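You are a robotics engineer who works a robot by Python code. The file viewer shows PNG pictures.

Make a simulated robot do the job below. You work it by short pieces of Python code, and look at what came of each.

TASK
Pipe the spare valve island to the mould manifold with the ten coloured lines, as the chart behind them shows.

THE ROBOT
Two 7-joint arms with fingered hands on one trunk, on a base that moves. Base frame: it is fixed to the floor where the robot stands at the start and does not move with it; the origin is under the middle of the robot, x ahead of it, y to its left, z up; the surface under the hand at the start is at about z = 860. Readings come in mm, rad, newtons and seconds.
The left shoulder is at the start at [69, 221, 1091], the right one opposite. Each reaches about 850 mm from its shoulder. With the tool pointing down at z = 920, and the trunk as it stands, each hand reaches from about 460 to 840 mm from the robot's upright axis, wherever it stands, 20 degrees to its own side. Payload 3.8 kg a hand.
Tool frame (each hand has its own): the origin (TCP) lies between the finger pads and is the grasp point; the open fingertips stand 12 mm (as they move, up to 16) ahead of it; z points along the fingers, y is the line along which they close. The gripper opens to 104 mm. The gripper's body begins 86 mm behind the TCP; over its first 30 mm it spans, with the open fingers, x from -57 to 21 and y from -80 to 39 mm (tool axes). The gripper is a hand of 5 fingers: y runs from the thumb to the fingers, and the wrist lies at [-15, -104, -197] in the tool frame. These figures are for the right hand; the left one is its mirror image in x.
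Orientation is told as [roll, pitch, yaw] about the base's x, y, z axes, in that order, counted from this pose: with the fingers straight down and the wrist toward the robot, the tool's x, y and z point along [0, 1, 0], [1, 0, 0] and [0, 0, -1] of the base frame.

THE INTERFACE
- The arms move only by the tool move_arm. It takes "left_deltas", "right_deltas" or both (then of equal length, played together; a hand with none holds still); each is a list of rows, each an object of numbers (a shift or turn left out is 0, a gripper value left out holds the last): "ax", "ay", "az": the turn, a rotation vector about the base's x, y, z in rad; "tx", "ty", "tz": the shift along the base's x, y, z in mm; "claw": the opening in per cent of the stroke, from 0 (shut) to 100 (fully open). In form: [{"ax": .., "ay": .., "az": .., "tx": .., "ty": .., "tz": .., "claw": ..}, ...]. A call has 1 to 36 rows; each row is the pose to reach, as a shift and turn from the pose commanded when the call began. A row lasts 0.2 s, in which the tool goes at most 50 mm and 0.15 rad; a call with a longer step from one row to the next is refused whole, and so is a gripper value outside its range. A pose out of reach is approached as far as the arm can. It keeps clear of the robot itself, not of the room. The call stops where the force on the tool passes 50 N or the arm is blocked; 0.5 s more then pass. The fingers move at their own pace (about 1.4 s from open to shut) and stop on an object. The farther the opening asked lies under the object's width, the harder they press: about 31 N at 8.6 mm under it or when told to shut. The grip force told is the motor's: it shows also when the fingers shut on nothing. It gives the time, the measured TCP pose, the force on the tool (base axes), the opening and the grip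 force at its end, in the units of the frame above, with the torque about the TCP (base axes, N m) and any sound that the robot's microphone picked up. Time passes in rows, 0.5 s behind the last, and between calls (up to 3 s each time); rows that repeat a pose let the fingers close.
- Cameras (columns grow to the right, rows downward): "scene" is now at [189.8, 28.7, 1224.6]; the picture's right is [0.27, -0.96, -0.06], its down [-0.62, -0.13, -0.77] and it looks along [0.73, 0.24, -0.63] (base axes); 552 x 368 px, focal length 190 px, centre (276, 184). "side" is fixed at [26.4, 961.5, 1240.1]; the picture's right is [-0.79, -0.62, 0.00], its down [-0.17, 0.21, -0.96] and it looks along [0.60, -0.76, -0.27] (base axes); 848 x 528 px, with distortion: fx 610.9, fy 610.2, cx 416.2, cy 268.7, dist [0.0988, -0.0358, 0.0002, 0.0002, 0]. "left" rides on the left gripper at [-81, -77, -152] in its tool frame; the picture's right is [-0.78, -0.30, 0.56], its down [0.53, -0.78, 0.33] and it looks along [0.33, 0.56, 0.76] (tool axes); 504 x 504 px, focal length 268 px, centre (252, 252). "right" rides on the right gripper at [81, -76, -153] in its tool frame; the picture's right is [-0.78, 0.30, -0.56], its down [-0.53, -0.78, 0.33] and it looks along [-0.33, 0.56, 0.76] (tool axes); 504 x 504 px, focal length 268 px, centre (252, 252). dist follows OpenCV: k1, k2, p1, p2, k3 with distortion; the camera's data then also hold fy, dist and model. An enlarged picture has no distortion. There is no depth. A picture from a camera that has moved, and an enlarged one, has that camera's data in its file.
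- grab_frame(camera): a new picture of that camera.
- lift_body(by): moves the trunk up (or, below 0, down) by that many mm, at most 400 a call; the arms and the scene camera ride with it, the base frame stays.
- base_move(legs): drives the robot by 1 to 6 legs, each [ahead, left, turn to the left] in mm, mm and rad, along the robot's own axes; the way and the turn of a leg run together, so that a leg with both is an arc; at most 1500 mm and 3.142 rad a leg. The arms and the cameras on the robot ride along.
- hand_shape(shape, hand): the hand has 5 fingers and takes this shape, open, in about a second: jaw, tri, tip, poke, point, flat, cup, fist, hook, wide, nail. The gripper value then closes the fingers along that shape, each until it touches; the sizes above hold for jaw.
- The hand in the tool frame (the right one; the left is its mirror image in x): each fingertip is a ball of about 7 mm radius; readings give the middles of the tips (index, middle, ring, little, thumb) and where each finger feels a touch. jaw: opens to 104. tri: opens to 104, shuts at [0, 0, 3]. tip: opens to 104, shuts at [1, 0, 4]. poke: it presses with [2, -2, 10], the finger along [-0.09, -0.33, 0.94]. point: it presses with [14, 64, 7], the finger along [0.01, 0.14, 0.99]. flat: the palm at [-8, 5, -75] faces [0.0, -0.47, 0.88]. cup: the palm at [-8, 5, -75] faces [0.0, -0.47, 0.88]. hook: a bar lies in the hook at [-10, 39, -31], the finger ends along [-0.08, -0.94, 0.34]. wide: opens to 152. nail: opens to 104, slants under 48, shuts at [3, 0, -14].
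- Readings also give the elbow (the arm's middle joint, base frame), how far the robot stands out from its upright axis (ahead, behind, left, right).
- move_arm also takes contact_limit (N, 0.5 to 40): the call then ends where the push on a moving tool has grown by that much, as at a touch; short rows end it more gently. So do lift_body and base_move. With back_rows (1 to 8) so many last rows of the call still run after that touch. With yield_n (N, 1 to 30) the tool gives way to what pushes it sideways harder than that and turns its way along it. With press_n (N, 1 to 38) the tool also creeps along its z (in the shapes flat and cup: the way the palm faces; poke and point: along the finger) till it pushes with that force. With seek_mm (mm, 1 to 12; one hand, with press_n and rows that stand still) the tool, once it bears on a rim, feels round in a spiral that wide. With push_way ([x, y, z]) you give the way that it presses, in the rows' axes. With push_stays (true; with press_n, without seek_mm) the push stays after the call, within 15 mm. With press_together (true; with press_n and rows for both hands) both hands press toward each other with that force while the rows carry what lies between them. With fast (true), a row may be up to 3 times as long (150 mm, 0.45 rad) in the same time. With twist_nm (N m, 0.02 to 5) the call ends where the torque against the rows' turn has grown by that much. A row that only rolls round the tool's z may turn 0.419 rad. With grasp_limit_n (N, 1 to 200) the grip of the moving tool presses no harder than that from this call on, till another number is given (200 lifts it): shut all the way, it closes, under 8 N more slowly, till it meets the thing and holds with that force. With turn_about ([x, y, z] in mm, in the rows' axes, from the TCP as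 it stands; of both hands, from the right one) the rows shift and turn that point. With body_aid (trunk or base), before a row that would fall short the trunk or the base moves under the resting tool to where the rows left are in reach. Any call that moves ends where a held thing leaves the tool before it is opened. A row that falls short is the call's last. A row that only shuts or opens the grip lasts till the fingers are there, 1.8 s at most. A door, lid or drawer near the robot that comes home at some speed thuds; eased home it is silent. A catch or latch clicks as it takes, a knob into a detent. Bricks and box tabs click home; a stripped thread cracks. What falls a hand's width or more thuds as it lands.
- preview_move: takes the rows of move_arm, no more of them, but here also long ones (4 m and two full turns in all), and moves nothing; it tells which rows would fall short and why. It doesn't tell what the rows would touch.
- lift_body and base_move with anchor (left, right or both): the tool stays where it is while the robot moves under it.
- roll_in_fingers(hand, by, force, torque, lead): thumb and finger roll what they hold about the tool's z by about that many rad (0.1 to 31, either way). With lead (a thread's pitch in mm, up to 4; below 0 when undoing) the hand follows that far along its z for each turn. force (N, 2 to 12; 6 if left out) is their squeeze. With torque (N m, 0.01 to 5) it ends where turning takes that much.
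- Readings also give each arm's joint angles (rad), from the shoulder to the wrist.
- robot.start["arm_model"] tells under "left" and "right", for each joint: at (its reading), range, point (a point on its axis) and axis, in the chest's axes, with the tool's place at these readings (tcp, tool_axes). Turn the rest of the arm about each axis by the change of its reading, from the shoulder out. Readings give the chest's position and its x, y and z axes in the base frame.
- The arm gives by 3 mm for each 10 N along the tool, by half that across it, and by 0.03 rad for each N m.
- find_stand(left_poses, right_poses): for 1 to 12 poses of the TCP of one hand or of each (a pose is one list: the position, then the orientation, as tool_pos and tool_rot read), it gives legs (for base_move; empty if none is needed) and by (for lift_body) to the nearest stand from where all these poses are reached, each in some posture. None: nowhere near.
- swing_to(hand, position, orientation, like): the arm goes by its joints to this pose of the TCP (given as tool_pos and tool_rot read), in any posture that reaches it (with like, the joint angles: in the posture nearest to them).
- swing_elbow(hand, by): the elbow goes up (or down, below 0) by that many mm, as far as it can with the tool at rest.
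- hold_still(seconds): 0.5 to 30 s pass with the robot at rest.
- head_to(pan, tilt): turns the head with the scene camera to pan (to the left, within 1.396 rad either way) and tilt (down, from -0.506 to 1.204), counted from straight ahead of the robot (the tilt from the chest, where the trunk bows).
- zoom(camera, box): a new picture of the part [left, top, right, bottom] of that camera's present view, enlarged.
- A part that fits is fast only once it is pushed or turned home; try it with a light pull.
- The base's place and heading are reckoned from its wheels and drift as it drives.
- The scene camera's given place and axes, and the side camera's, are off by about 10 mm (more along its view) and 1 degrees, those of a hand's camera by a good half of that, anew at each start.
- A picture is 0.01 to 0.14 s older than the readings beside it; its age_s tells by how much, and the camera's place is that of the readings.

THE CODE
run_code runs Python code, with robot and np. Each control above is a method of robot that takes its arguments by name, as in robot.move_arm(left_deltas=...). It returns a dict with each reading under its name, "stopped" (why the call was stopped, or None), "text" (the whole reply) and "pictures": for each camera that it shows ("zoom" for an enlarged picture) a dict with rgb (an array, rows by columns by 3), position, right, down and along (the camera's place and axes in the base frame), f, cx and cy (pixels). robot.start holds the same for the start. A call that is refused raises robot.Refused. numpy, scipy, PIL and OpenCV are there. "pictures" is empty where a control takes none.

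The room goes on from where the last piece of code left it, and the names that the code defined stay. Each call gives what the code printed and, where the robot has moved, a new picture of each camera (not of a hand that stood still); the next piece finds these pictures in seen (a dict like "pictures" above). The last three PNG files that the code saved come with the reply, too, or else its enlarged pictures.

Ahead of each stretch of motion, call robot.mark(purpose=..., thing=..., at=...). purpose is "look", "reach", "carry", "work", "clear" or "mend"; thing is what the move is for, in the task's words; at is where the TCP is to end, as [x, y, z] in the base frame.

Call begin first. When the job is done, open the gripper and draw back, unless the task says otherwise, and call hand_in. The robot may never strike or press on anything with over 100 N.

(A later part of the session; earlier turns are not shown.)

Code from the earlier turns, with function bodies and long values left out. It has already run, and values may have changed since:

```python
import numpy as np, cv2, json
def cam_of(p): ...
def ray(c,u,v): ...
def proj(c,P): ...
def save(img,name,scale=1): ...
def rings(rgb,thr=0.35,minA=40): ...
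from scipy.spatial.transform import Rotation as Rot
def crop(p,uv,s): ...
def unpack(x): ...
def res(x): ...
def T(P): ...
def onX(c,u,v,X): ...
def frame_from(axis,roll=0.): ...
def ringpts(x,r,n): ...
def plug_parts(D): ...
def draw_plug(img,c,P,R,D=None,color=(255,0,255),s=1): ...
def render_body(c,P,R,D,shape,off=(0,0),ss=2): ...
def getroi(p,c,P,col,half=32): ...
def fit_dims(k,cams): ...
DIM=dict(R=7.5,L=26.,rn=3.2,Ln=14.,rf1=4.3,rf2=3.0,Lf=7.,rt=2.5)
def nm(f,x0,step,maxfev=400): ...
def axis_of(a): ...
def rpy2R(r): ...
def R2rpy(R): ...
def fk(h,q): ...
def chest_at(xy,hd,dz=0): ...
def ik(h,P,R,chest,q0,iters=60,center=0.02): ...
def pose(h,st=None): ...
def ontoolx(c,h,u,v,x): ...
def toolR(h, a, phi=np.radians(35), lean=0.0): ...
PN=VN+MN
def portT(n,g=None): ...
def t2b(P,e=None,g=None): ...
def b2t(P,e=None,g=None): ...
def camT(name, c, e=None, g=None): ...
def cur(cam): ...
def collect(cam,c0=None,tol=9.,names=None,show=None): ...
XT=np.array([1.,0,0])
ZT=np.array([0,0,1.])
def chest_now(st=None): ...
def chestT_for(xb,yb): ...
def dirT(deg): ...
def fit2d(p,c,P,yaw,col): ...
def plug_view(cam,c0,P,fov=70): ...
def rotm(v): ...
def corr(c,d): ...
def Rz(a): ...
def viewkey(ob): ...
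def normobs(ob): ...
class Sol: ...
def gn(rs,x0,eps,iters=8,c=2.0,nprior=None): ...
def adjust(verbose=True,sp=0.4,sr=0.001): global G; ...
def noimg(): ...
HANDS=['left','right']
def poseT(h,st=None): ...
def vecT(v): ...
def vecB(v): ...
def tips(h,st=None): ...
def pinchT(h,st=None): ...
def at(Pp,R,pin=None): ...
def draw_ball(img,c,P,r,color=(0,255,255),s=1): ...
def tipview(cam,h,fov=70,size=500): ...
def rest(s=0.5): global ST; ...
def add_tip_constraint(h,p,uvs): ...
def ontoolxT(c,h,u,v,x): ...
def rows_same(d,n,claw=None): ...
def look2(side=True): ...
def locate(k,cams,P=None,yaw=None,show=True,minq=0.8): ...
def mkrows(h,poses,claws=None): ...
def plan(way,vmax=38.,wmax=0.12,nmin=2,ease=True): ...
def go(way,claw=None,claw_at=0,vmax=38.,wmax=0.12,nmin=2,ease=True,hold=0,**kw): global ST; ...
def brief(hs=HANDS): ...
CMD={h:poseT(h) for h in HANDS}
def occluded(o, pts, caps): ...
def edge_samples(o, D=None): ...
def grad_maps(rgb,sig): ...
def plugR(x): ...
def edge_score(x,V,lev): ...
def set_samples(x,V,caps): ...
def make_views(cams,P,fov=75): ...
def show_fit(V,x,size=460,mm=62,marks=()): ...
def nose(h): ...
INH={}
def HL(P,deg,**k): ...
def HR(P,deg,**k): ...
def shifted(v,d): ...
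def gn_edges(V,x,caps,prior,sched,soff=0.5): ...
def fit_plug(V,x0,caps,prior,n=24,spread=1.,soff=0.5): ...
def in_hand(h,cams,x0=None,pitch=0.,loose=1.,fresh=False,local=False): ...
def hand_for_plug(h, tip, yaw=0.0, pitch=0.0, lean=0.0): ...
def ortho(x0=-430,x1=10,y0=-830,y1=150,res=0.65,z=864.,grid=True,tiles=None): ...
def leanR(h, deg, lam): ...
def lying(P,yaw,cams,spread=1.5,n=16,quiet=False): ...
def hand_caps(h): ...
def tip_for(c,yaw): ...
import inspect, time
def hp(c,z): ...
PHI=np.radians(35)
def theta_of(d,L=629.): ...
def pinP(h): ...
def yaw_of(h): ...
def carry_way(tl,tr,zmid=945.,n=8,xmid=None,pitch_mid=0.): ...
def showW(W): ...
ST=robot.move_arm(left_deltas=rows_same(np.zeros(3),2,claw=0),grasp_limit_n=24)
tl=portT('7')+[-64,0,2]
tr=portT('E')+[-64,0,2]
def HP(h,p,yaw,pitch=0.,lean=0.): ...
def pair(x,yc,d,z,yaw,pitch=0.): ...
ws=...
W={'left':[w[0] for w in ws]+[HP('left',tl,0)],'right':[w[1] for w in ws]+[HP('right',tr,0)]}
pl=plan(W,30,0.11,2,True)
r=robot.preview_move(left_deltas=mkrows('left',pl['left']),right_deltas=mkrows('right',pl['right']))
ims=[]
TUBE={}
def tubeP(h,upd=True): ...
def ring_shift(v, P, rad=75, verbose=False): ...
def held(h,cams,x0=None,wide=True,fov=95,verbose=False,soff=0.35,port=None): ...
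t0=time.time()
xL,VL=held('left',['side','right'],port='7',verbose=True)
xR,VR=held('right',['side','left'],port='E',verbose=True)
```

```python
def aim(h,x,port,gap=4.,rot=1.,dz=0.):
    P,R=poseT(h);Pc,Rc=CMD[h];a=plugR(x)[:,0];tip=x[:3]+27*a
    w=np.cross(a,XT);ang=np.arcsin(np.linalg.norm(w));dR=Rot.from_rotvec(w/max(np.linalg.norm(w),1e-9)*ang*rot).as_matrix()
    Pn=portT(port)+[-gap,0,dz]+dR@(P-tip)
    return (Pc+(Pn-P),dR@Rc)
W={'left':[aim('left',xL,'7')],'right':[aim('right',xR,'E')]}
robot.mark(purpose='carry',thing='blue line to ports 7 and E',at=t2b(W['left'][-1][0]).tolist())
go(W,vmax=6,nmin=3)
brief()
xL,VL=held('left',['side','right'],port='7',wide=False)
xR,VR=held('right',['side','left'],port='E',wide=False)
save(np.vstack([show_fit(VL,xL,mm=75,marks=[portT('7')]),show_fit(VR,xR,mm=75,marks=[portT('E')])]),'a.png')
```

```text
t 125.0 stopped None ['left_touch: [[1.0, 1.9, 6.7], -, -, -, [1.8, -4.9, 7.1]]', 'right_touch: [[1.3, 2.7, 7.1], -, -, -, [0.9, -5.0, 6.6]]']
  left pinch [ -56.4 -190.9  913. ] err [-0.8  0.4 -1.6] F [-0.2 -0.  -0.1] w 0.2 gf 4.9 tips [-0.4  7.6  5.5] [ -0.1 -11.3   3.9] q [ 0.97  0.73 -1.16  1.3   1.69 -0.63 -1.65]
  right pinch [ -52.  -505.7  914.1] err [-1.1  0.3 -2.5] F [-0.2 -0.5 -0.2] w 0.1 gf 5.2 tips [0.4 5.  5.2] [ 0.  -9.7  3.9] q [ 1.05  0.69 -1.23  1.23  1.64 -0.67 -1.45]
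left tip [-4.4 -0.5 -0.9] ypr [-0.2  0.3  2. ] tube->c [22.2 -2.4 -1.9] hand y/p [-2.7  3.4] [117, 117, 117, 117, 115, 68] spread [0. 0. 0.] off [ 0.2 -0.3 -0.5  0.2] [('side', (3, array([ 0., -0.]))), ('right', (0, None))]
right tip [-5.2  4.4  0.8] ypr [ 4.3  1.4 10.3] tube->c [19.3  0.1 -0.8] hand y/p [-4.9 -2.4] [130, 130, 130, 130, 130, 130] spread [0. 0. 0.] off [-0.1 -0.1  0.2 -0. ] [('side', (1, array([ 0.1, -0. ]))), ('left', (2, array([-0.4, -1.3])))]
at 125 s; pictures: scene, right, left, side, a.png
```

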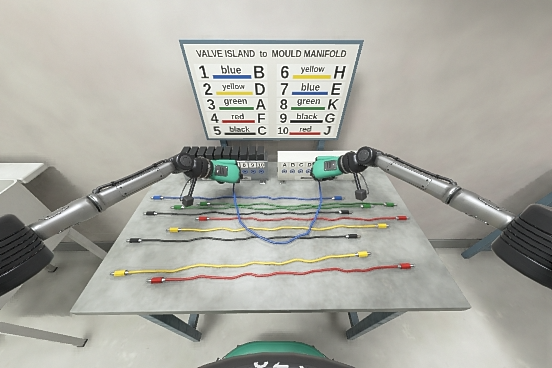

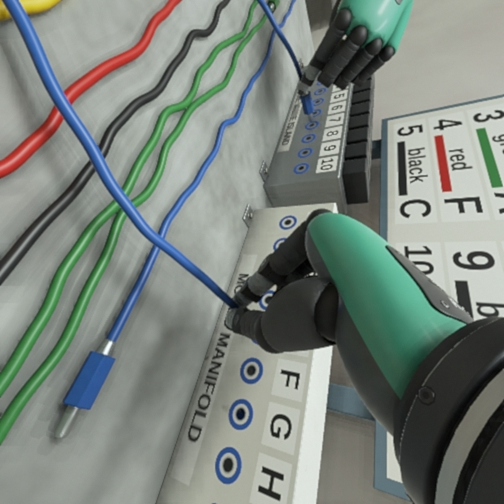

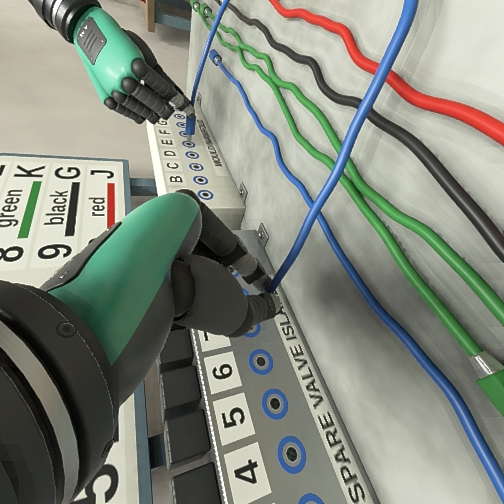

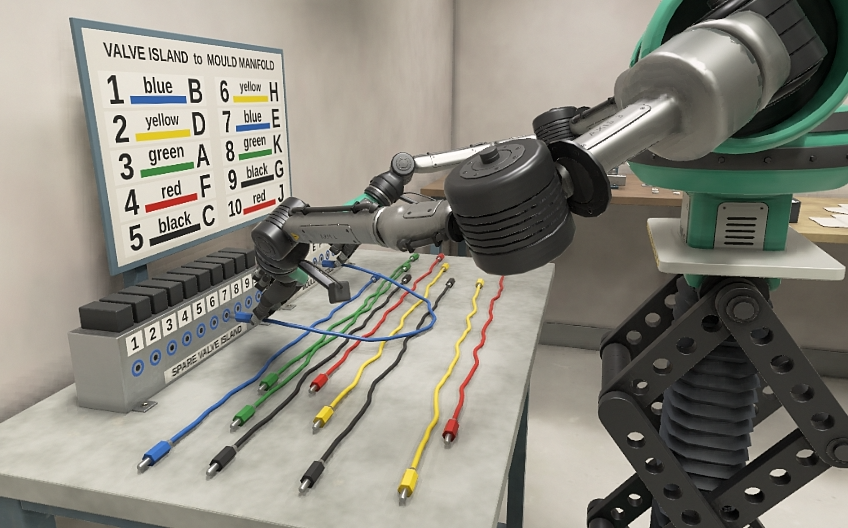

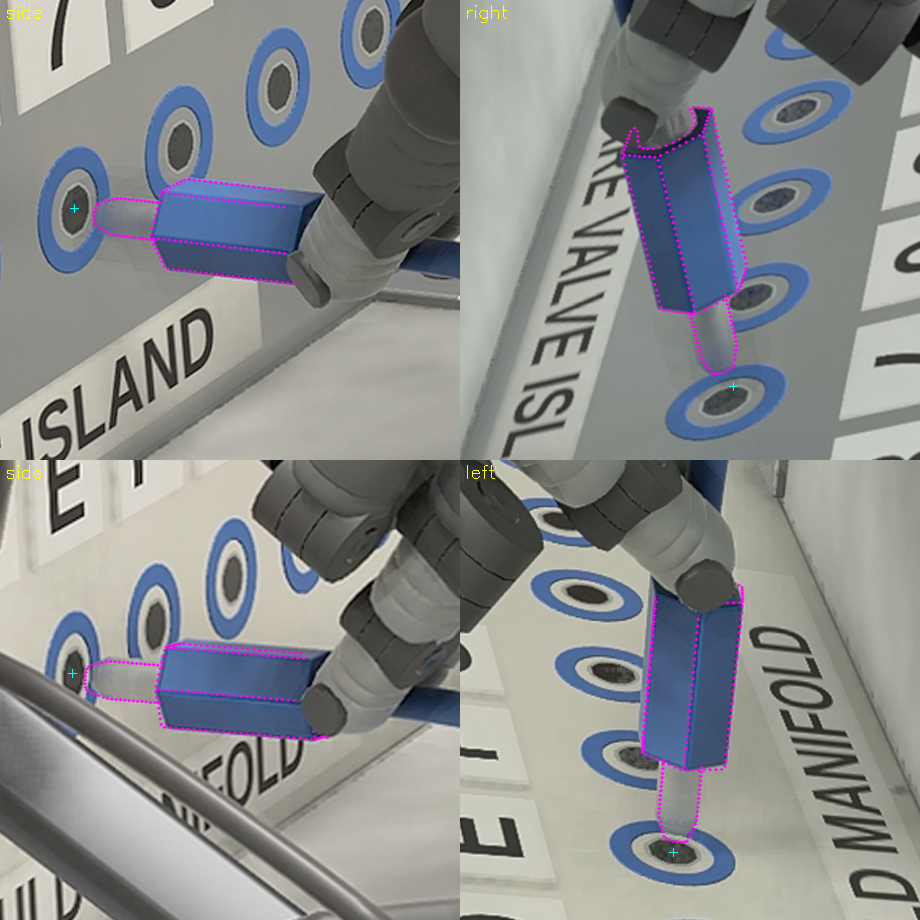

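```python
def ring_shift(v,P,rad=90,verbose=False):
    c=v['c'];ds=[];ws=[]
    for u,w,A in rings(v['p']['rgb']):
        es=[np.linalg.norm(proj(c,portT(m))-[u,w]) for m in PN];m=PN[int(np.argmin(es))];Q=portT(m);dd=ray(c,u,w)
        Aexp=np.pi*10.3**2*(c['f']/((Q-c['position'])@c['along']))**2*abs(dd[0])/(dd@c['along'])
        d=(np.array([u,w])-proj(c,Q))/v['pxmm']
        if np.linalg.norm(d)<6 and 0.97<A/Aexp<1.12 and np.linalg.norm(Q-P)<rad+40: ds.append(d);ws.append(1/(25+np.linalg.norm(Q-P))**2)
        if verbose: print('  ',v['cam'],m,np.round(d,2),round(A/Aexp,2))
    if ds:
        ds=np.array(ds);ws=np.array(ws);ok=np.linalg.norm(ds-np.median(ds,0),axis=1)<.6
        if ok.any(): ds,ws=ds[ok],ws[ok]
        d=ws@ds/ws.sum();c=dict(c);c['cx']+=d[0]*v['pxmm'];c['cy']+=d[1]*v['pxmm'];v['c']=c;v['ring']=(len(ds),np.round(d,1).tolist())
    else: v['ring']=(0,None)
src=inspect.getsource(held).replace('q[1]/.9,q[2]/.9','q[1]/1.2,q[2]/1.2').replace('soff=0.35','soff=0.2')
exec(src)
xL,VL=held('left',['side','right'],port='7',wide=False,verbose=True)
xR,VR=held('right',['side','left'],port='E',wide=False,verbose=True)
save(np.vstack([show_fit(VL,xL,mm=60,marks=[portT('7')],size=520),show_fit(VR,xR,mm=60,marks=[portT('E')],size=520)]),'a.png')
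# where the hand cameras really are, from the ports they see
def campose(cam):
    ob=collect(cam,tol=12);
    if len(ob)<3: return None
    def res(p):
        r=[]
        for _,c0,e,m,u,v in ob:
            c=camT(cam,c0);dR=Rot.from_rotvec(p[3:]).as_matrix();pin=pinchT(cam);c=dict(c);c['position']=pin+dR@(c['position']-pin)+p[:3]
            for k in('right','down','along'): c[k]=dR@c[k]
            r+=list((proj(c,portT(m))-[u,v])/(c['f']/((portT(m)-c['position'])@c['along']))/.12)
        return np.r_[r,p[:3]/1.5,p[3:]/.008]
    from scipy.optimize import least_squares
    s=least_squares(res,np.zeros(6),loss='soft_l1');print(cam,len(ob),'pinch shift',np.round(s.x[:3],1),'turn deg',np.round(np.degrees(s.x[3:]),2),'rms',np.round(np.sqrt(np.mean(s.fun**2)),2));return s.x
campose('left');campose('right')
```

```text
side 4 [0.02 0.  ] 1.05
   side 5 [ 0.03 -0.01] 1.05
   side 6 [ 0.03 -0.04] 1.05
   side 8 [5.92 8.92] 3.05
   side 9 [ 0.04 -0.05] 1.05
   right 8 [-1.63  2.63] 1.04
   right 7 [-1.65  2.69] 1.03
   right 4 [-1.55  2.79] 1.04
left tip [-5.8  1.6  0.3] ypr [0.9 0.4 4.1] tube->c [20.6 -1.1 -0.9] hand y/p [-2.7  3.4] [123, 123, 123, 123, 123, 123] spread [0. 0. 0.] off [0. 0. 0. 0.] [('side', (4, [0.0, -0.0])), ('right', (3, [-1.6, 2.7]))]
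   side G [0.06 0.  ] 1.01
   left H [-0.44 -1.08] 1.01
   left D [-0.45 -1.29] 1.02
   left C [-0.43 -1.35] 1.02
right tip [-5.2  4.   0.6] ypr [ 3.9  1.3 10.5] tube->c [19.2  0.  -1. ] hand y/p [-4.9 -2.4] [132, 131, 131, 131, 131, 131] spread [0.  0.1 0. ] off [-0.  -0.1  0.1 -0. ] [('side', (1, [0.1, 0.0])), ('left', (3, [-0.4, -1.3]))]
left 8 pinch shift [ 0.9  1.  -0.2] turn deg [ 0.02  0.02 -0.03] rms 0.32
right 9 pinch shift [-1.6  0.5  1.7] turn deg [ 0.06 -0.09  0.11] rms 0.37
at 125 s; pictures: a.png
```

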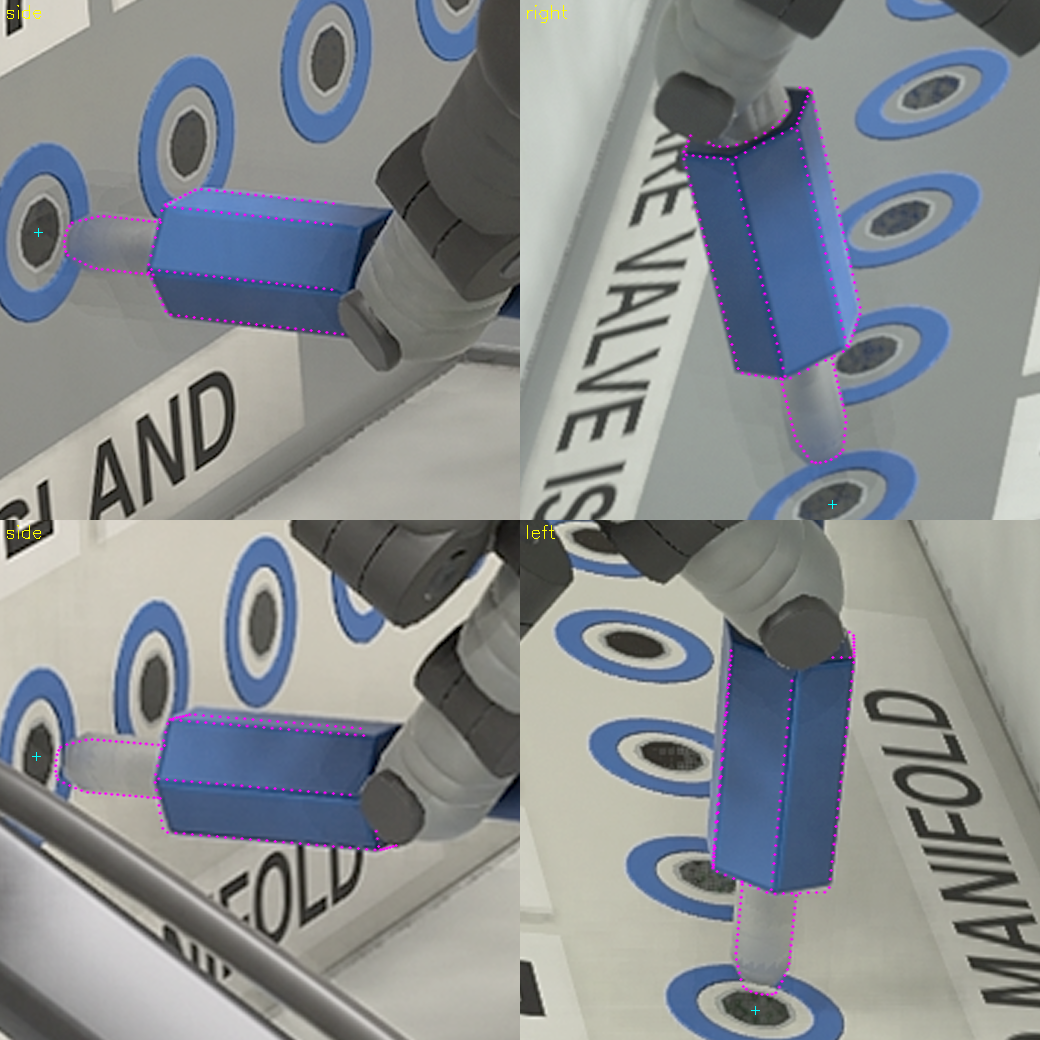

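```python
from scipy.optimize import least_squares
CP={}
def campose(cam,verbose=False):
    key=(cam,ST['time'])
    if key in CP: return CP[key]
    ob=collect(cam,tol=12);out=np.zeros(6);pin=pinchT(cam)
    if len(ob)>=3:
        cs=[(camT(cam,c0),portT(m),np.array([u,v])) for _,c0,e,m,u,v in ob]
        def res(p):
            r=[];dR=Rot.from_rotvec(p[3:]).as_matrix()
            for c,Q,uv in cs:
                c=movecam(c,p,pin);r+=list((proj(c,Q)-uv)/(c['f']/((Q-c['position'])@c['along']))/.12)
            return np.r_[r,p[:3]/1.5,p[3:]/.005]
        s=least_squares(res,np.zeros(6),loss='soft_l1');out=s.x
    if verbose: print(cam,len(ob),'pinch shift',np.round(out[:3],1),'turn deg',np.round(np.degrees(out[3:]),2))
    CP[key]=out;return out
def movecam(c,p,pin):
    dR=Rot.from_rotvec(p[3:]).as_matrix();c=dict(c);c['position']=pin+dR@(c['position']-pin)+p[:3]
    for k in('right','down','along'): c[k]=dR@c[k]
    return c
def held(h,cams,wide=True,fov=100,verbose=False,soff=0.2,port=None,seed_x=None,cp=True):
    P,R=poseT(h);tp=tubeP(h)+(campose(h,verbose)[:3] if cp else 0);n=nose(h);y0=np.arctan2(n[1],n[0]);p0=np.arcsin(n[2])
    V=make_views(cams,tp+n*28,fov);caps=hand_caps('left')+hand_caps('right')
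    for v in V:
        if v['cam'] in HANDS and cp: v['c']=movecam(v['c'],campose(v['cam']),pinchT(v['cam']))
        ring_shift(v,tp+n*50,verbose=verbose);v['c0']=v['c']
    def pr(x):
        F=plugR(x);q=F.T@(x[:3]-tp)
        return np.array([(q[0]-20.5)/3,q[1]/.9,(q[2]+.7)/.9,(x[3]-y0)/.12,(x[4]-p0)/.3])
    def seed(y,p,r,s):
        x=np.r_[0,0,0,y,p,r];x[:3]=tp+plugR(x)[:,0]*s-[0,0,.7];return x
    if h in INH and not wide:
        c_,Rp=INH[h];a=R@Rp[:,0];F=frame_from(a).T@R@Rp;ya,pa,ra=np.arctan2(a[1],a[0]),np.arcsin(a[2]),np.arctan2(F[2,1],F[1,1]);s0=(P+R@c_-tp)@a
        S=[seed(ya+dy,pa+dp,ra+dr,s0) for dy in(-.06,0,.06) for dp in(-.1,-.04,0,.04,.1) for dr in(-.2,0,.2)]
    else: S=[seed(y0+dy,p0+dp,r,s) for dy in(-.09,0,.09) for dp in np.arange(-.3,.31,.1) for r in(-.35,0,.35) for s in(19,22)]
    rs=[gn_edges(V,x,caps,pr,[2,1.5,1.1,.8,.6],soff) for x in S];rs.sort(key=lambda r:-r[1])
    rs=[gn_edges(V,r[0][:6],caps,pr,[1.2,1,.8,.6,.5,.45,.4,.4,.35],soff) for r in rs[:5]]+[gn_edges(V,rs[0][0][:6]+np.r_[0,0,dz,0,0,dr],caps,pr,[.8,.6,.5,.45,.4,.4,.35],soff) for dz,dr in((.7,-.15),(-.7,.15),(.7,.15),(-.7,-.15))];rs.sort(key=lambda r:-r[1])
    z=rs[0][0]
    for i,v in enumerate(V): v['c']=shifted(v,z[6+2*i:8+2*i])
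    z[5]=(z[5]+np.pi/6)%(np.pi/3)-np.pi/6;x=z[:6];set_samples(x,V,caps);Rp=plugR(x)
    INH[h]=(R.T@(x[:3]-P),R.T@Rp);tip=x[:3]+27*Rp[:,0]
    alt=np.array([r[0][:3]+27*plugR(r[0])[:,0] for r in rs if r[1]>rs[0][1]-5])
    print(h,'tip',np.round(tip-(portT(port) if port else 0),1),'ypr',np.round(np.degrees(x[3:]),1),'tube->c',np.round(Rp.T@(x[:3]-tp),1),'hand y/p',np.round(np.degrees([y0,p0]),1),[int(r[1]) for r in rs[::2]],'spread',np.round(np.ptp(alt,axis=0),1),'off',np.round(z[6:],1),[(v['cam'],v['ring']) for v in V])
    return x,V
xL,VL=held('left',['side','right'],port='7',wide=False)
xR,VR=held('right',['side','left'],port='E',wide=False)
save(np.vstack([show_fit(VL,xL,mm=60,marks=[portT('7')],size=520),show_fit(VR,xR,mm=60,marks=[portT('E')],size=520)]),'a.png')
```

```text
left tip [-5.8  1.4  0.4] ypr [-0.2  0.6  3.8] tube->c [19.6 -1.4 -0.7] hand y/p [-2.7  3.4] [122, 121, 121, 120, 118] spread [0.  0.2 0.4] off [ 0.1 -0.  -0.   0. ] [('side', (4, [0.0, -0.1])), ('right', (3, [-0.0, 0.0]))]
right tip [-5.5  4.6  0.6] ypr [ 3.3  1.3 13.7] tube->c [20.4 -0.  -2.8] hand y/p [-4.9 -2.4] [132, 132, 131, 129, 94] spread [0.3 1.1 0.8] off [-0.  -0.1  0.2 -0. ] [('side', (1, [0.0, 0.0])), ('left', (2, [0.0, 0.0]))]
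at 125 s; pictures: a.png
```

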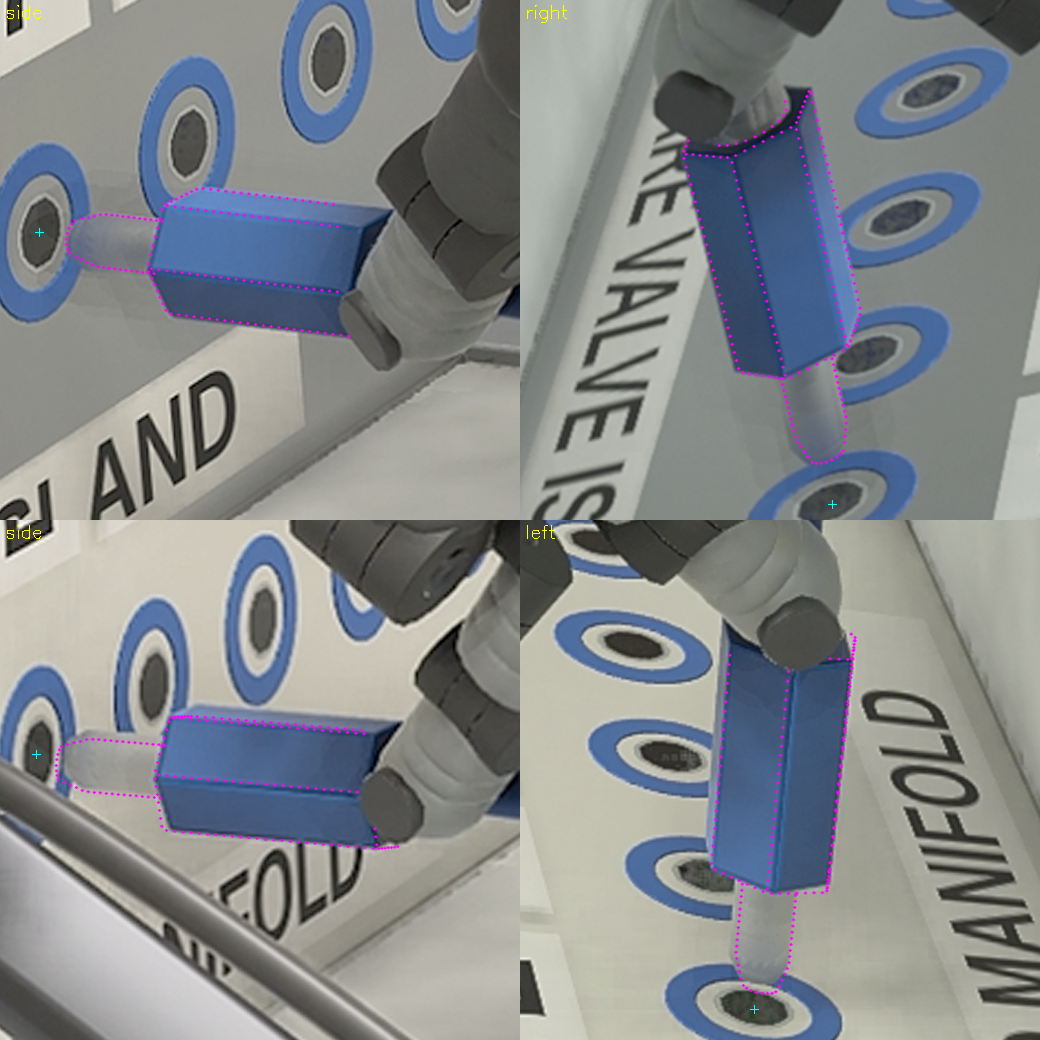

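```python
def held(h,cams,wide=True,fov=100,verbose=False,soff=0.2,port=None,cp=True,sroll=.06):
    P,R=poseT(h);tp=tubeP(h)+(campose(h,verbose)[:3] if cp else 0);n=nose(h);y0=np.arctan2(n[1],n[0]);p0=np.arcsin(n[2])
    V=make_views(cams,tp+n*28,fov);caps=hand_caps('left')+hand_caps('right')
    for v in V:
        if v['cam'] in HANDS and cp: v['c']=movecam(v['c'],campose(v['cam']),pinchT(v['cam']))
        ring_shift(v,tp+n*50,verbose=verbose);v['c0']=v['c']
    def pr(x):
        F=plugR(x);q=F.T@(x[:3]-tp)
        return np.array([(q[0]-20.5)/3,q[1]/.9,(q[2]+.7)/.9,(x[3]-y0)/.12,(x[4]-p0)/.3,x[5]/sroll])
    def seed(y,p,r,s):
        x=np.r_[0,0,0,y,p,r];x[:3]=tp+plugR(x)[:,0]*s-[0,0,.7];return x
    if h in INH and not wide:
        c_,Rp=INH[h];a=R@Rp[:,0];ya,pa=np.arctan2(a[1],a[0]),np.arcsin(a[2]);s0=(P+R@c_-tp)@a
        S=[seed(ya+dy,pa+dp,dr,s0) for dy in(-.06,0,.06) for dp in(-.1,-.04,0,.04,.1) for dr in(-.05,.05)]
    else: S=[seed(y0+dy,p0+dp,0,s) for dy in(-.14,-.07,0,.07,.14) for dp in np.arange(-.3,.31,.075) for s in(19,22)]
    rs=[gn_edges(V,x,caps,pr,[2,1.5,1.1,.8,.6],soff) for x in S];rs.sort(key=lambda r:-r[1])
    rs=[gn_edges(V,r[0][:6],caps,pr,[1.2,1,.8,.6,.5,.45,.4,.4,.35],soff) for r in rs[:5]]+[gn_edges(V,rs[0][0][:6]+np.r_[0,0,dz,0,0,dr],caps,pr,[.8,.6,.5,.45,.4,.4,.35],soff) for dz,dr in((.7,-.12),(-.7,.12),(.7,.12),(-.7,-.12))];rs.sort(key=lambda r:-r[1])
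    z=rs[0][0]
    for i,v in enumerate(V): v['c']=shifted(v,z[6+2*i:8+2*i])
    x=z[:6];set_samples(x,V,caps);Rp=plugR(x)
    INH[h]=(R.T@(x[:3]-P),R.T@Rp);tip=x[:3]+27*Rp[:,0]
    alt=np.array([r[0][:3]+27*plugR(r[0])[:,0] for r in rs if r[1]>rs[0][1]-5])
    print(h,'tip',np.round(tip-(portT(port) if port else 0),1),'ypr',np.round(np.degrees(x[3:]),1),'tube->c',np.round(Rp.T@(x[:3]-tp),1),'hand y/p',np.round(np.degrees([y0,p0]),1),[int(r[1]) for r in rs[::2]],'spread',np.round(np.ptp(alt,axis=0),1),'off',np.round(z[6:],1),[(v['cam'],v['ring']) for v in V])
    return x,V
xR,VR=held('right',['side','left'],port='E',wide=False,sroll=.03)
save(np.vstack([show_fit(VR,xR,mm=55,marks=[portT('E')],size=600)]),'a.png')
```

```text
right tip [-5.7  5.2  1.2] ypr [4.5 1.1 1.5] tube->c [20.3  0.2 -1.9] hand y/p [-4.9 -2.4] [126, 125, 125, 125, 123] spread [0.4 1.6 0.8] off [-0.1 -0.1  0.2 -0. ] [('side', (1, [0.0, 0.0])), ('left', (2, [0.0, 0.0]))]
at 125 s; pictures: a.png
```

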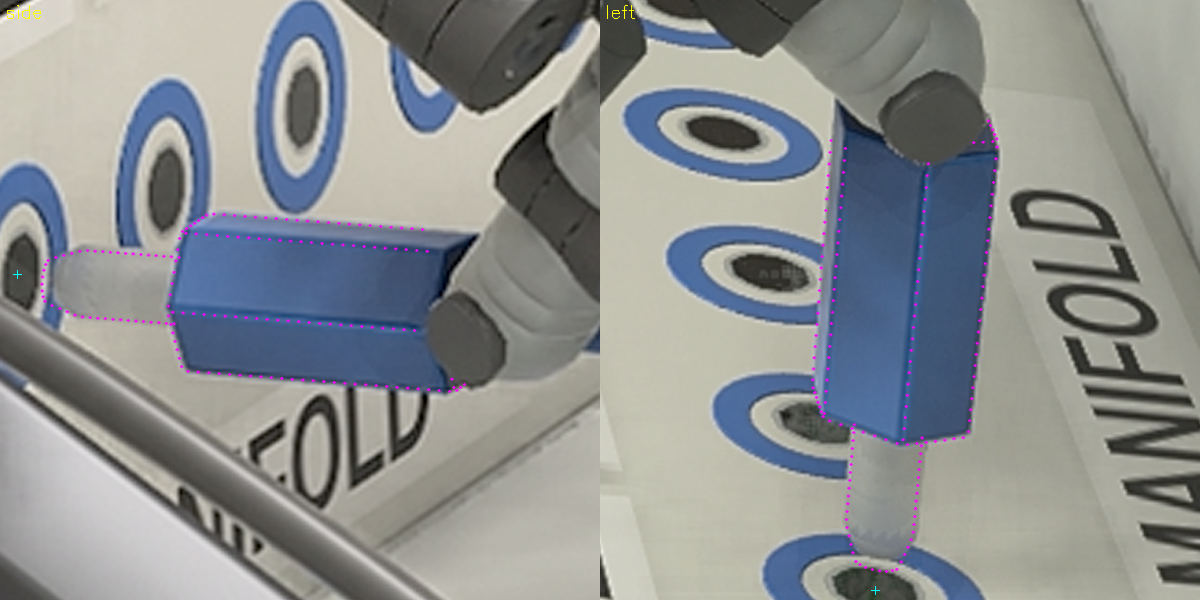

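```python
def edge_score(x,V,lev):
    R=plugR(x);tot=0
    for v in V:
        pts,tan,wt=v['S'];c=v['c']
        if len(pts)==0: continue
        P=x[:3]+pts@R.T;uv=proj(c,P);t=proj(c,P+tan@R.T*.2)-uv;ln=np.linalg.norm(t,axis=1);t/=ln[:,None]+1e-9
        g=cv2.remap(v['g'][lev],(uv[:,0]-.5).astype(np.float32)[None],(uv[:,1]-.5).astype(np.float32)[None],cv2.INTER_LINEAR)[0]
        m=np.sqrt(np.maximum(g[:,0]*t[:,1]**2-2*g[:,1]*t[:,0]*t[:,1]+g[:,2]*t[:,0]**2,0))
        al=np.sqrt(np.maximum(g[:,0]*t[:,0]**2+2*g[:,1]*t[:,0]*t[:,1]+g[:,2]*t[:,1]**2,0))
        m=np.maximum(m-0.7*al,0);cross=1+1.0*(np.abs(tan[:,0])<.5)
        tot+=v['w']*(cross*wt*np.minimum(ln/(.2*v['pxmm']),1)*(m/(m+0.35)-.3)).sum()
    return tot
print(DIM)
h='right';tp=tubeP(h)+campose(h)[:3];caps=hand_caps('left')+hand_caps('right');V=VR
outs=[]
for yw_ in(-10,-7,-4,-1,2,5):
    def pr(x):
        F=plugR(x);q=F.T@(x[:3]-tp)
        return np.array([(q[0]-20.5)/3,q[1]/.9,(q[2]+.7)/1.5,(x[3]-np.radians(yw_))/.002,(x[4])/.3,(x[5]-.05)/.04])
    rs=[]
    for s in(19,20.5,22):
        x=np.r_[0,0,0,np.radians(yw_),.02,.05];x[:3]=tp+plugR(x)[:,0]*s-[0,0,1.7]
        rs.append(gn_edges(V,x,caps,pr,[1.5,1.2,1,.8,.6,.5,.45,.4,.4,.35],.2))
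    z,sc,_=max(rs,key=lambda r:r[1]);print(yw_,round(sc,1),np.round(z[:3]+27*plugR(z)[:,0]-portT('E'),1),np.round(np.degrees(z[3:6]),1),np.round(plugR(z).T@(z[:3]-tp),1),np.round(z[6:],2))
    for i,v in enumerate(V): v['c']=shifted(v,z[6+2*i:8+2*i])
    set_samples(z[:6],V,caps);outs.append(show_fit(V,z[:6],mm=52,size=500))
save(np.vstack([outs[2],outs[3]]),'a.png')
```

```text
{'R': 7.5, 'L': 26.0, 'rn': 3.05, 'Ln': 14.0, 'rf1': 4.55, 'rf2': 3.2, 'Lf': 7.0, 'rt': 2.5, 'rtip': 2.1}
-10 16.0 [-3.4 -6.8 -0.9] [-10.   -1.    3.5] [23.1  0.6 -2.4] [0.01 0.01 0.02 0.04]
-7 30.2 [-3.9 -4.1 -0.5] [-7.  -0.5  3.7] [22.2  0.6 -2.4] [-0.02  0.02  0.01  0.01]
-4 49.7 [-4.2 -1.9 -0.8] [-4.  -0.8  7. ] [21.8 -0.1 -2.3] [-0.01 -0.17  0.19  0.  ]
-1 58.6 [-4.7  0.7 -0.2] [-1.  -0.2  8.3] [21.1 -0.1 -2.3] [-0.01 -0.15  0.18  0.  ]
2 59.1 [-5.2  3.2  0.4] [2.  0.7 8.6] [20.6 -0.1 -2.4] [ 0.01 -0.17  0.19  0.02]
5 57.7 [-5.7  5.4  1. ] [5.  1.4 8.7] [20.3 -0.3 -2.4] [-0.04 -0.21  0.24 -0.04]
at 125 s; pictures: a.png
```

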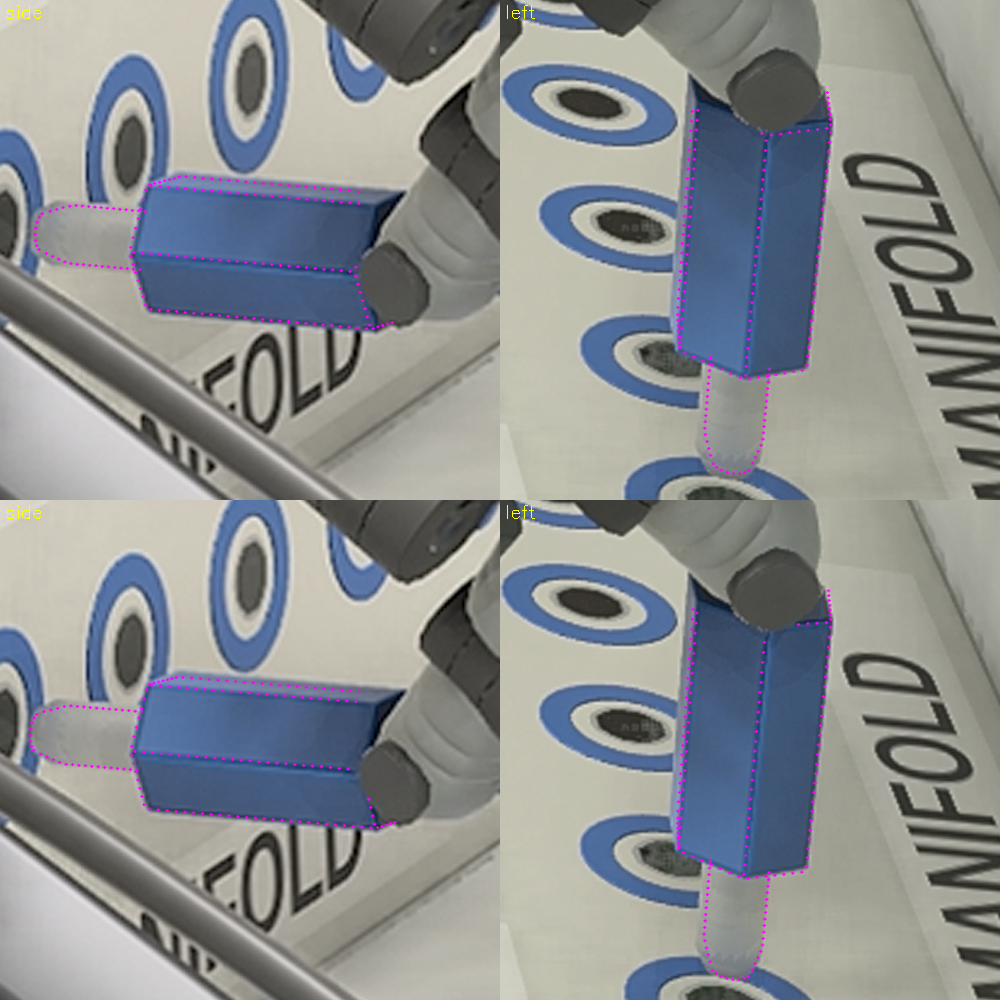

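```python
def shiftway(h,ds):
    P,R=CMD[h];return {h:[(P+np.array(d,float),R) for d in ds]}
robot.mark(purpose='work',thing='blue plug into port 7',at=t2b(CMD['left'][0]+[20,-1.4,-.4]).tolist())
p0=poseT('left')[0]
go(shiftway('left',[(3,-1.4,-.4),(24,-1.4,-.4)]),vmax=2.5,ease=False,contact_limit=4)
brief(['left']);print(poseT('left')[0]-p0)
xL,VL=held('left',['side','right'],port='7',wide=False)
save(show_fit(VL,xL,mm=60,marks=[portT('7')],size=520),'a.png')
```

```text
t 127.0 stopped stopped in row 7 (left hand): the force on the tool changed by as much as was asked; the commanded pose now lies on the row's line, as far along as the tool got ['left_touch: [[1.5, 3.5, 7.9], -, -, -, [0.5, -4.2, 6.8]]', 'right_touch: [[1.0, 1.8, 7.0], -, -, -, [1.2, -5.1, 7.4]]', "stopped in row 7 (left hand): the force on the tool changed by as much as was asked; the commanded pose now lies on the row's line, as far along as the tool got"]
  left pinch [ -44.4 -191.1  911.6] err [0. 0. 0.] F [0.3 0.5 0.2] w 0.2 gf 5.2 tips [-2.3  7.7  4.4] [ -0.4 -10.2   3.4] q [ 0.98  0.69 -1.15  1.23  1.7  -0.65 -1.69]
[12.01260009 -0.25969022 -1.4       ]
left tip [ 6.7 -0.   0. ] ypr [0.2 1.7 2.3] tube->c [21.4 -1.2 -1.3] hand y/p [-2.5  3.3] [51, 49, 49, 49, 46] spread [0.1 0.2 0.4] off [ 0.  -0.  -0.1  0. ] [('side', (5, [0.0, -0.2])), ('right', (1, [0.1, -0.0]))]
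at 127 s; pictures: scene, left, side, a.png
```

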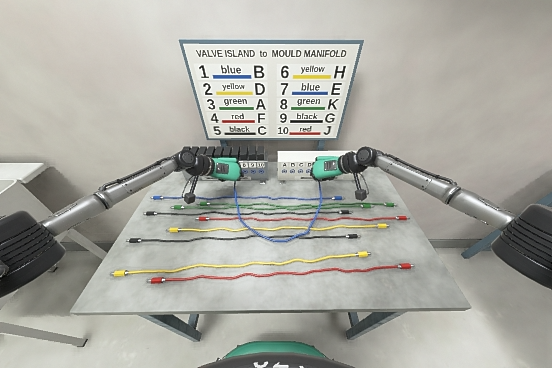

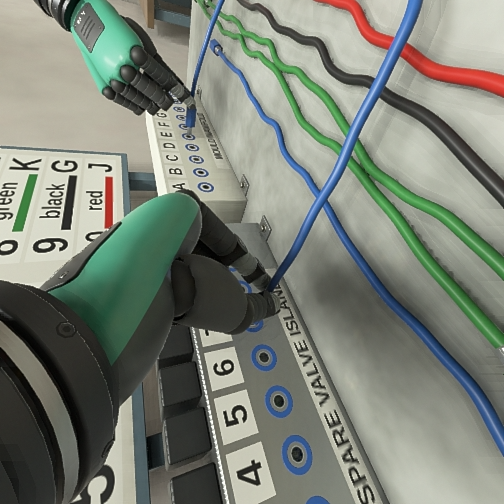

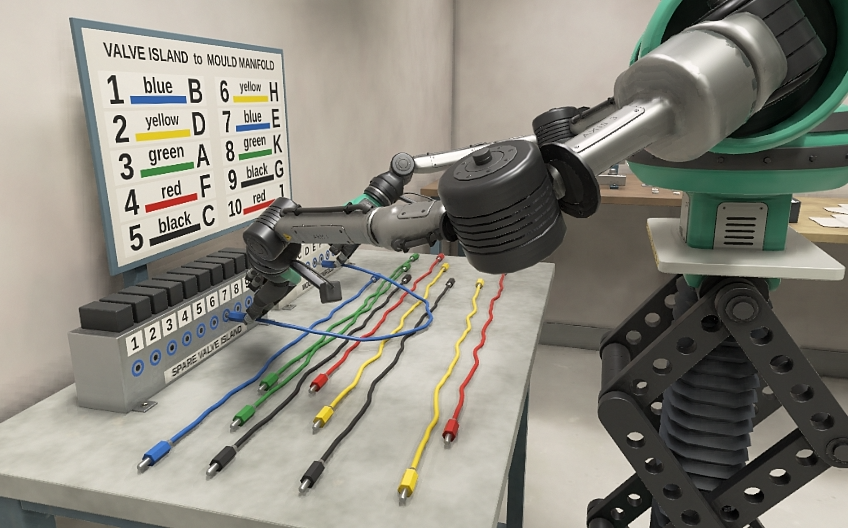

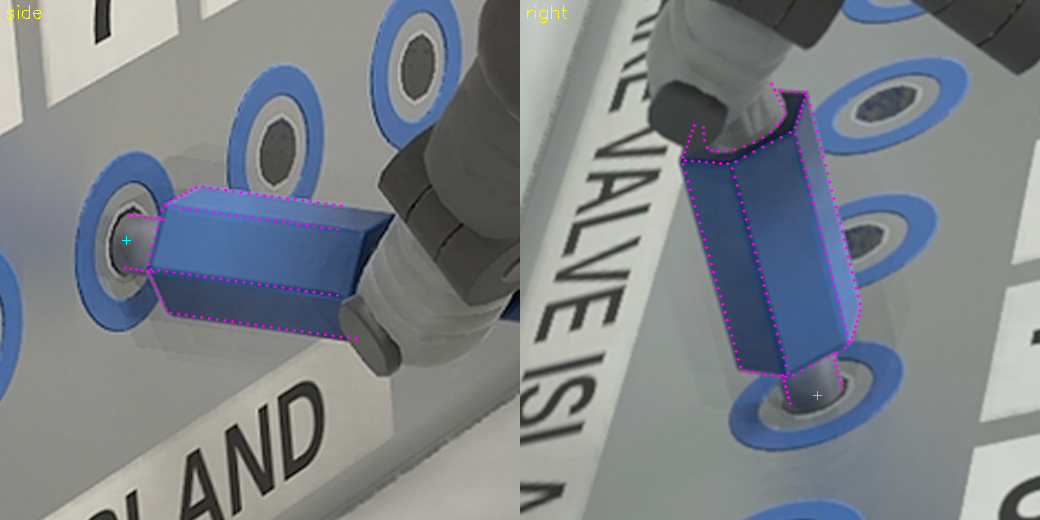

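```python
p0=poseT('left')[0]
go(shiftway('left',[(14,0,0.5)]),vmax=2.0,ease=False,contact_limit=15)
brief(['left']);print(poseT('left')[0]-p0);print([l for l in ST['text'].split('\n') if 'sound' in l.lower() or 'click' in l.lower()])
xL,VL=held('left',['side','right'],port='7',wide=False)
save(show_fit(VL,xL,mm=60,marks=[portT('7')],size=520),'a.png')
```

```text
t 129.1 stopped None ['left_touch: [[-1.1, 1.3, 7.2], -, -, -, [-0.9, -6.3, 5.2]]', 'right_touch: [[1.0, 2.1, 6.9], -, -, -, [1.0, -5.1, 6.1]]', 'heard: snap']
  left pinch [ -35.8 -193.1  912.8] err [-5.4 -1.9  0.7] F [-9.4 -0.   0.3] w 0.2 gf 14.3 tips [-3.2  5.1  5.2] [ -0.8 -10.5   3.9] q [ 1.    0.64 -1.13  1.15  1.72 -0.68 -1.73]
[ 8.64793846 -1.94760375  1.2       ]
[]
left tip [12.5 -0.2 -0.1] ypr [0.3 1.6 1.4] tube->c [19.8 -1.1 -1.1] hand y/p [-2.7  3. ] [52, 52, 52, 52, 49] spread [0.1 0.1 0.2] off [ 0. -0. -0.  0.] [('side', (3, [0.1, -0.1])), ('right', (2, [0.1, -0.1]))]
at 129 s; pictures: scene, left, side, a.png
```

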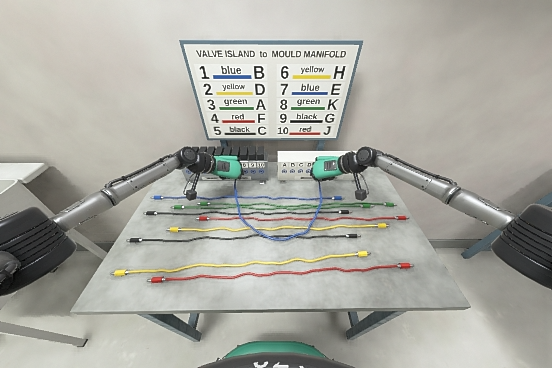

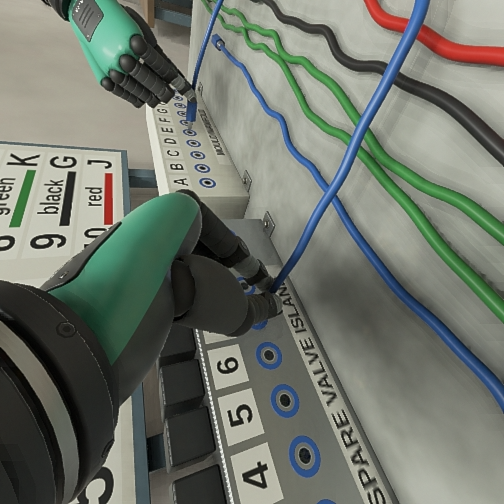

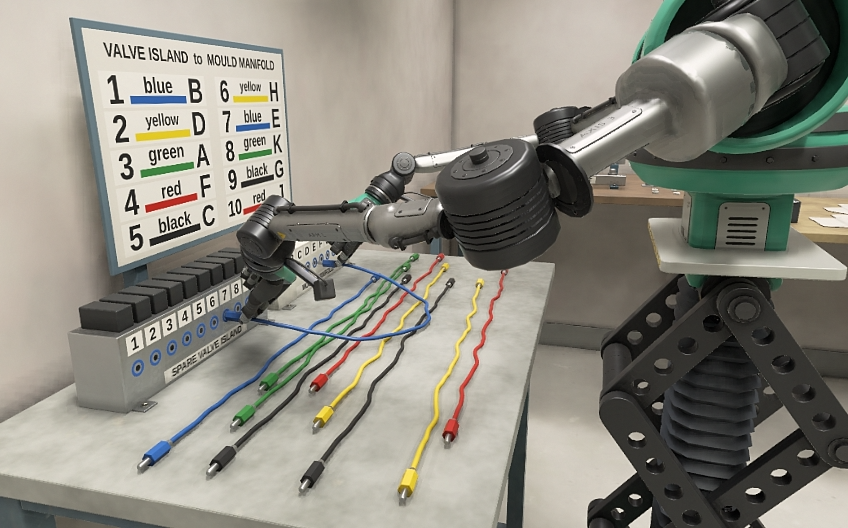

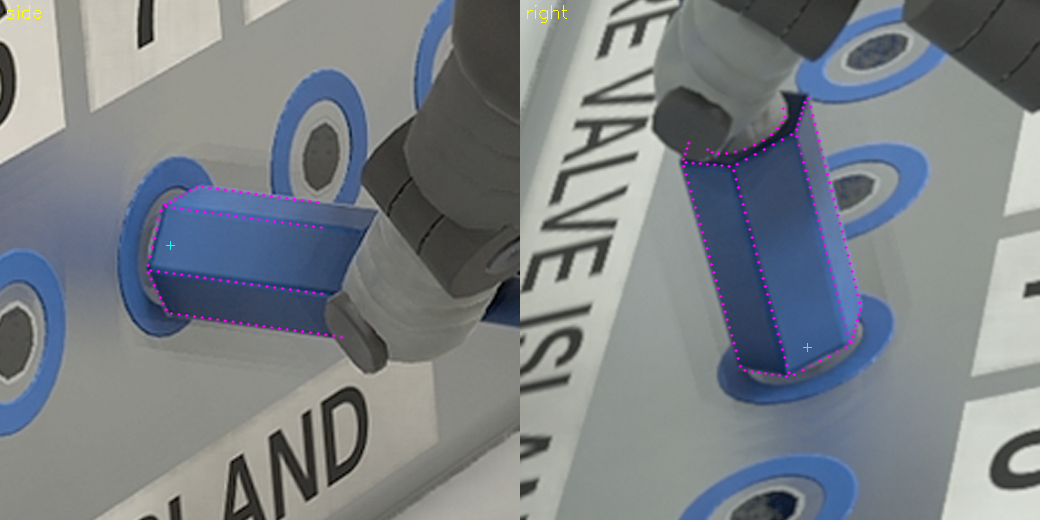

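```python
p0=poseT('left')[0]
go(shiftway('left',[(4,0,0)]),vmax=2.0,ease=False)
brief(['left']);print(poseT('left')[0]-p0)
xL,VL=held('left',['side','right'],port='7',wide=False);i1=show_fit(VL,xL,mm=60,size=420)
robot.mark(purpose='work',thing='light pull on the blue plug in port 7',at=t2b(CMD['left'][0]+[-14,0,0]).tolist())
go(shiftway('left',[(-14,0,0)]),vmax=5,hold=1)
brief(['left']);print(poseT('left')[0]-p0)
xL,VL=held('left',['side','right'],port='7',wide=False)
save(np.vstack([i1,show_fit(VL,xL,mm=60,size=420)]),'a.png')
```

```text
t 130.1 stopped None ['left_touch: [[-0.7, 1.3, 7.0], -, -, -, [-0.1, -6.1, 6.0]]', 'right_touch: [[0.8, 1.9, 6.9], -, -, -, [1.1, -5.5, 6.9]]']
  left pinch [ -35.1 -194.5  912.4] err [-8.7 -3.3  0.3] F [-14.8   0.1   0.5] w 0.2 gf 22.4 tips [-1.2  5.6  5.1] [ -0.8 -10.5   3.9] q [ 1.    0.64 -1.13  1.14  1.73 -0.69 -1.73]
[ 0.69566961 -1.39858636 -0.4       ]
left tip [13.9  0.2 -0. ] ypr [ 1.4  1.2 -0.1] tube->c [19.   0.6 -1.2] hand y/p [-2.9  2.8] [41, 40, 39, 39, 39] spread [0.  0.1 0.3] off [-0.   0.1  0.  -0. ] [('side', (2, [0.0, -0.1])), ('right', (1, [-0.1, 0.1]))]
t 131.6 stopped None ['left_touch: [-, -, -, -, [1.8, -4.5, 7.3]]', 'right_touch: [[1.4, 2.4, 7.9], -, -, -, [1.8, -4.7, 7.0]]']
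  left pinch [ -37.3 -192.9  912.7] err [ 3.1 -1.8  0.6] F [ 4.6 -0.6 -0.5] w 0.2 gf 4.6 tips [-0.6  6.8  5.3] [  0.6 -11.3   4.5] q [ 0.98  0.67 -1.13  1.2   1.71 -0.67 -1.7 ]
[-1.57434502  0.14641643 -0.1       ]
left tip [13.9 -0.9  0.1] ypr [-2.6  0.3  0.2] tube->c [22.1  0.2 -0.1] hand y/p [-2.5  3.4] [44, 43, 42, 38, 31] spread [0.2 0.2 0.1] off [-0.  0.  0.  0.] [('side', (3, [0.0, -0.0])), ('right', (1, [-0.1, 0.1]))]
at 132 s; pictures: scene, left, side, a.png
```

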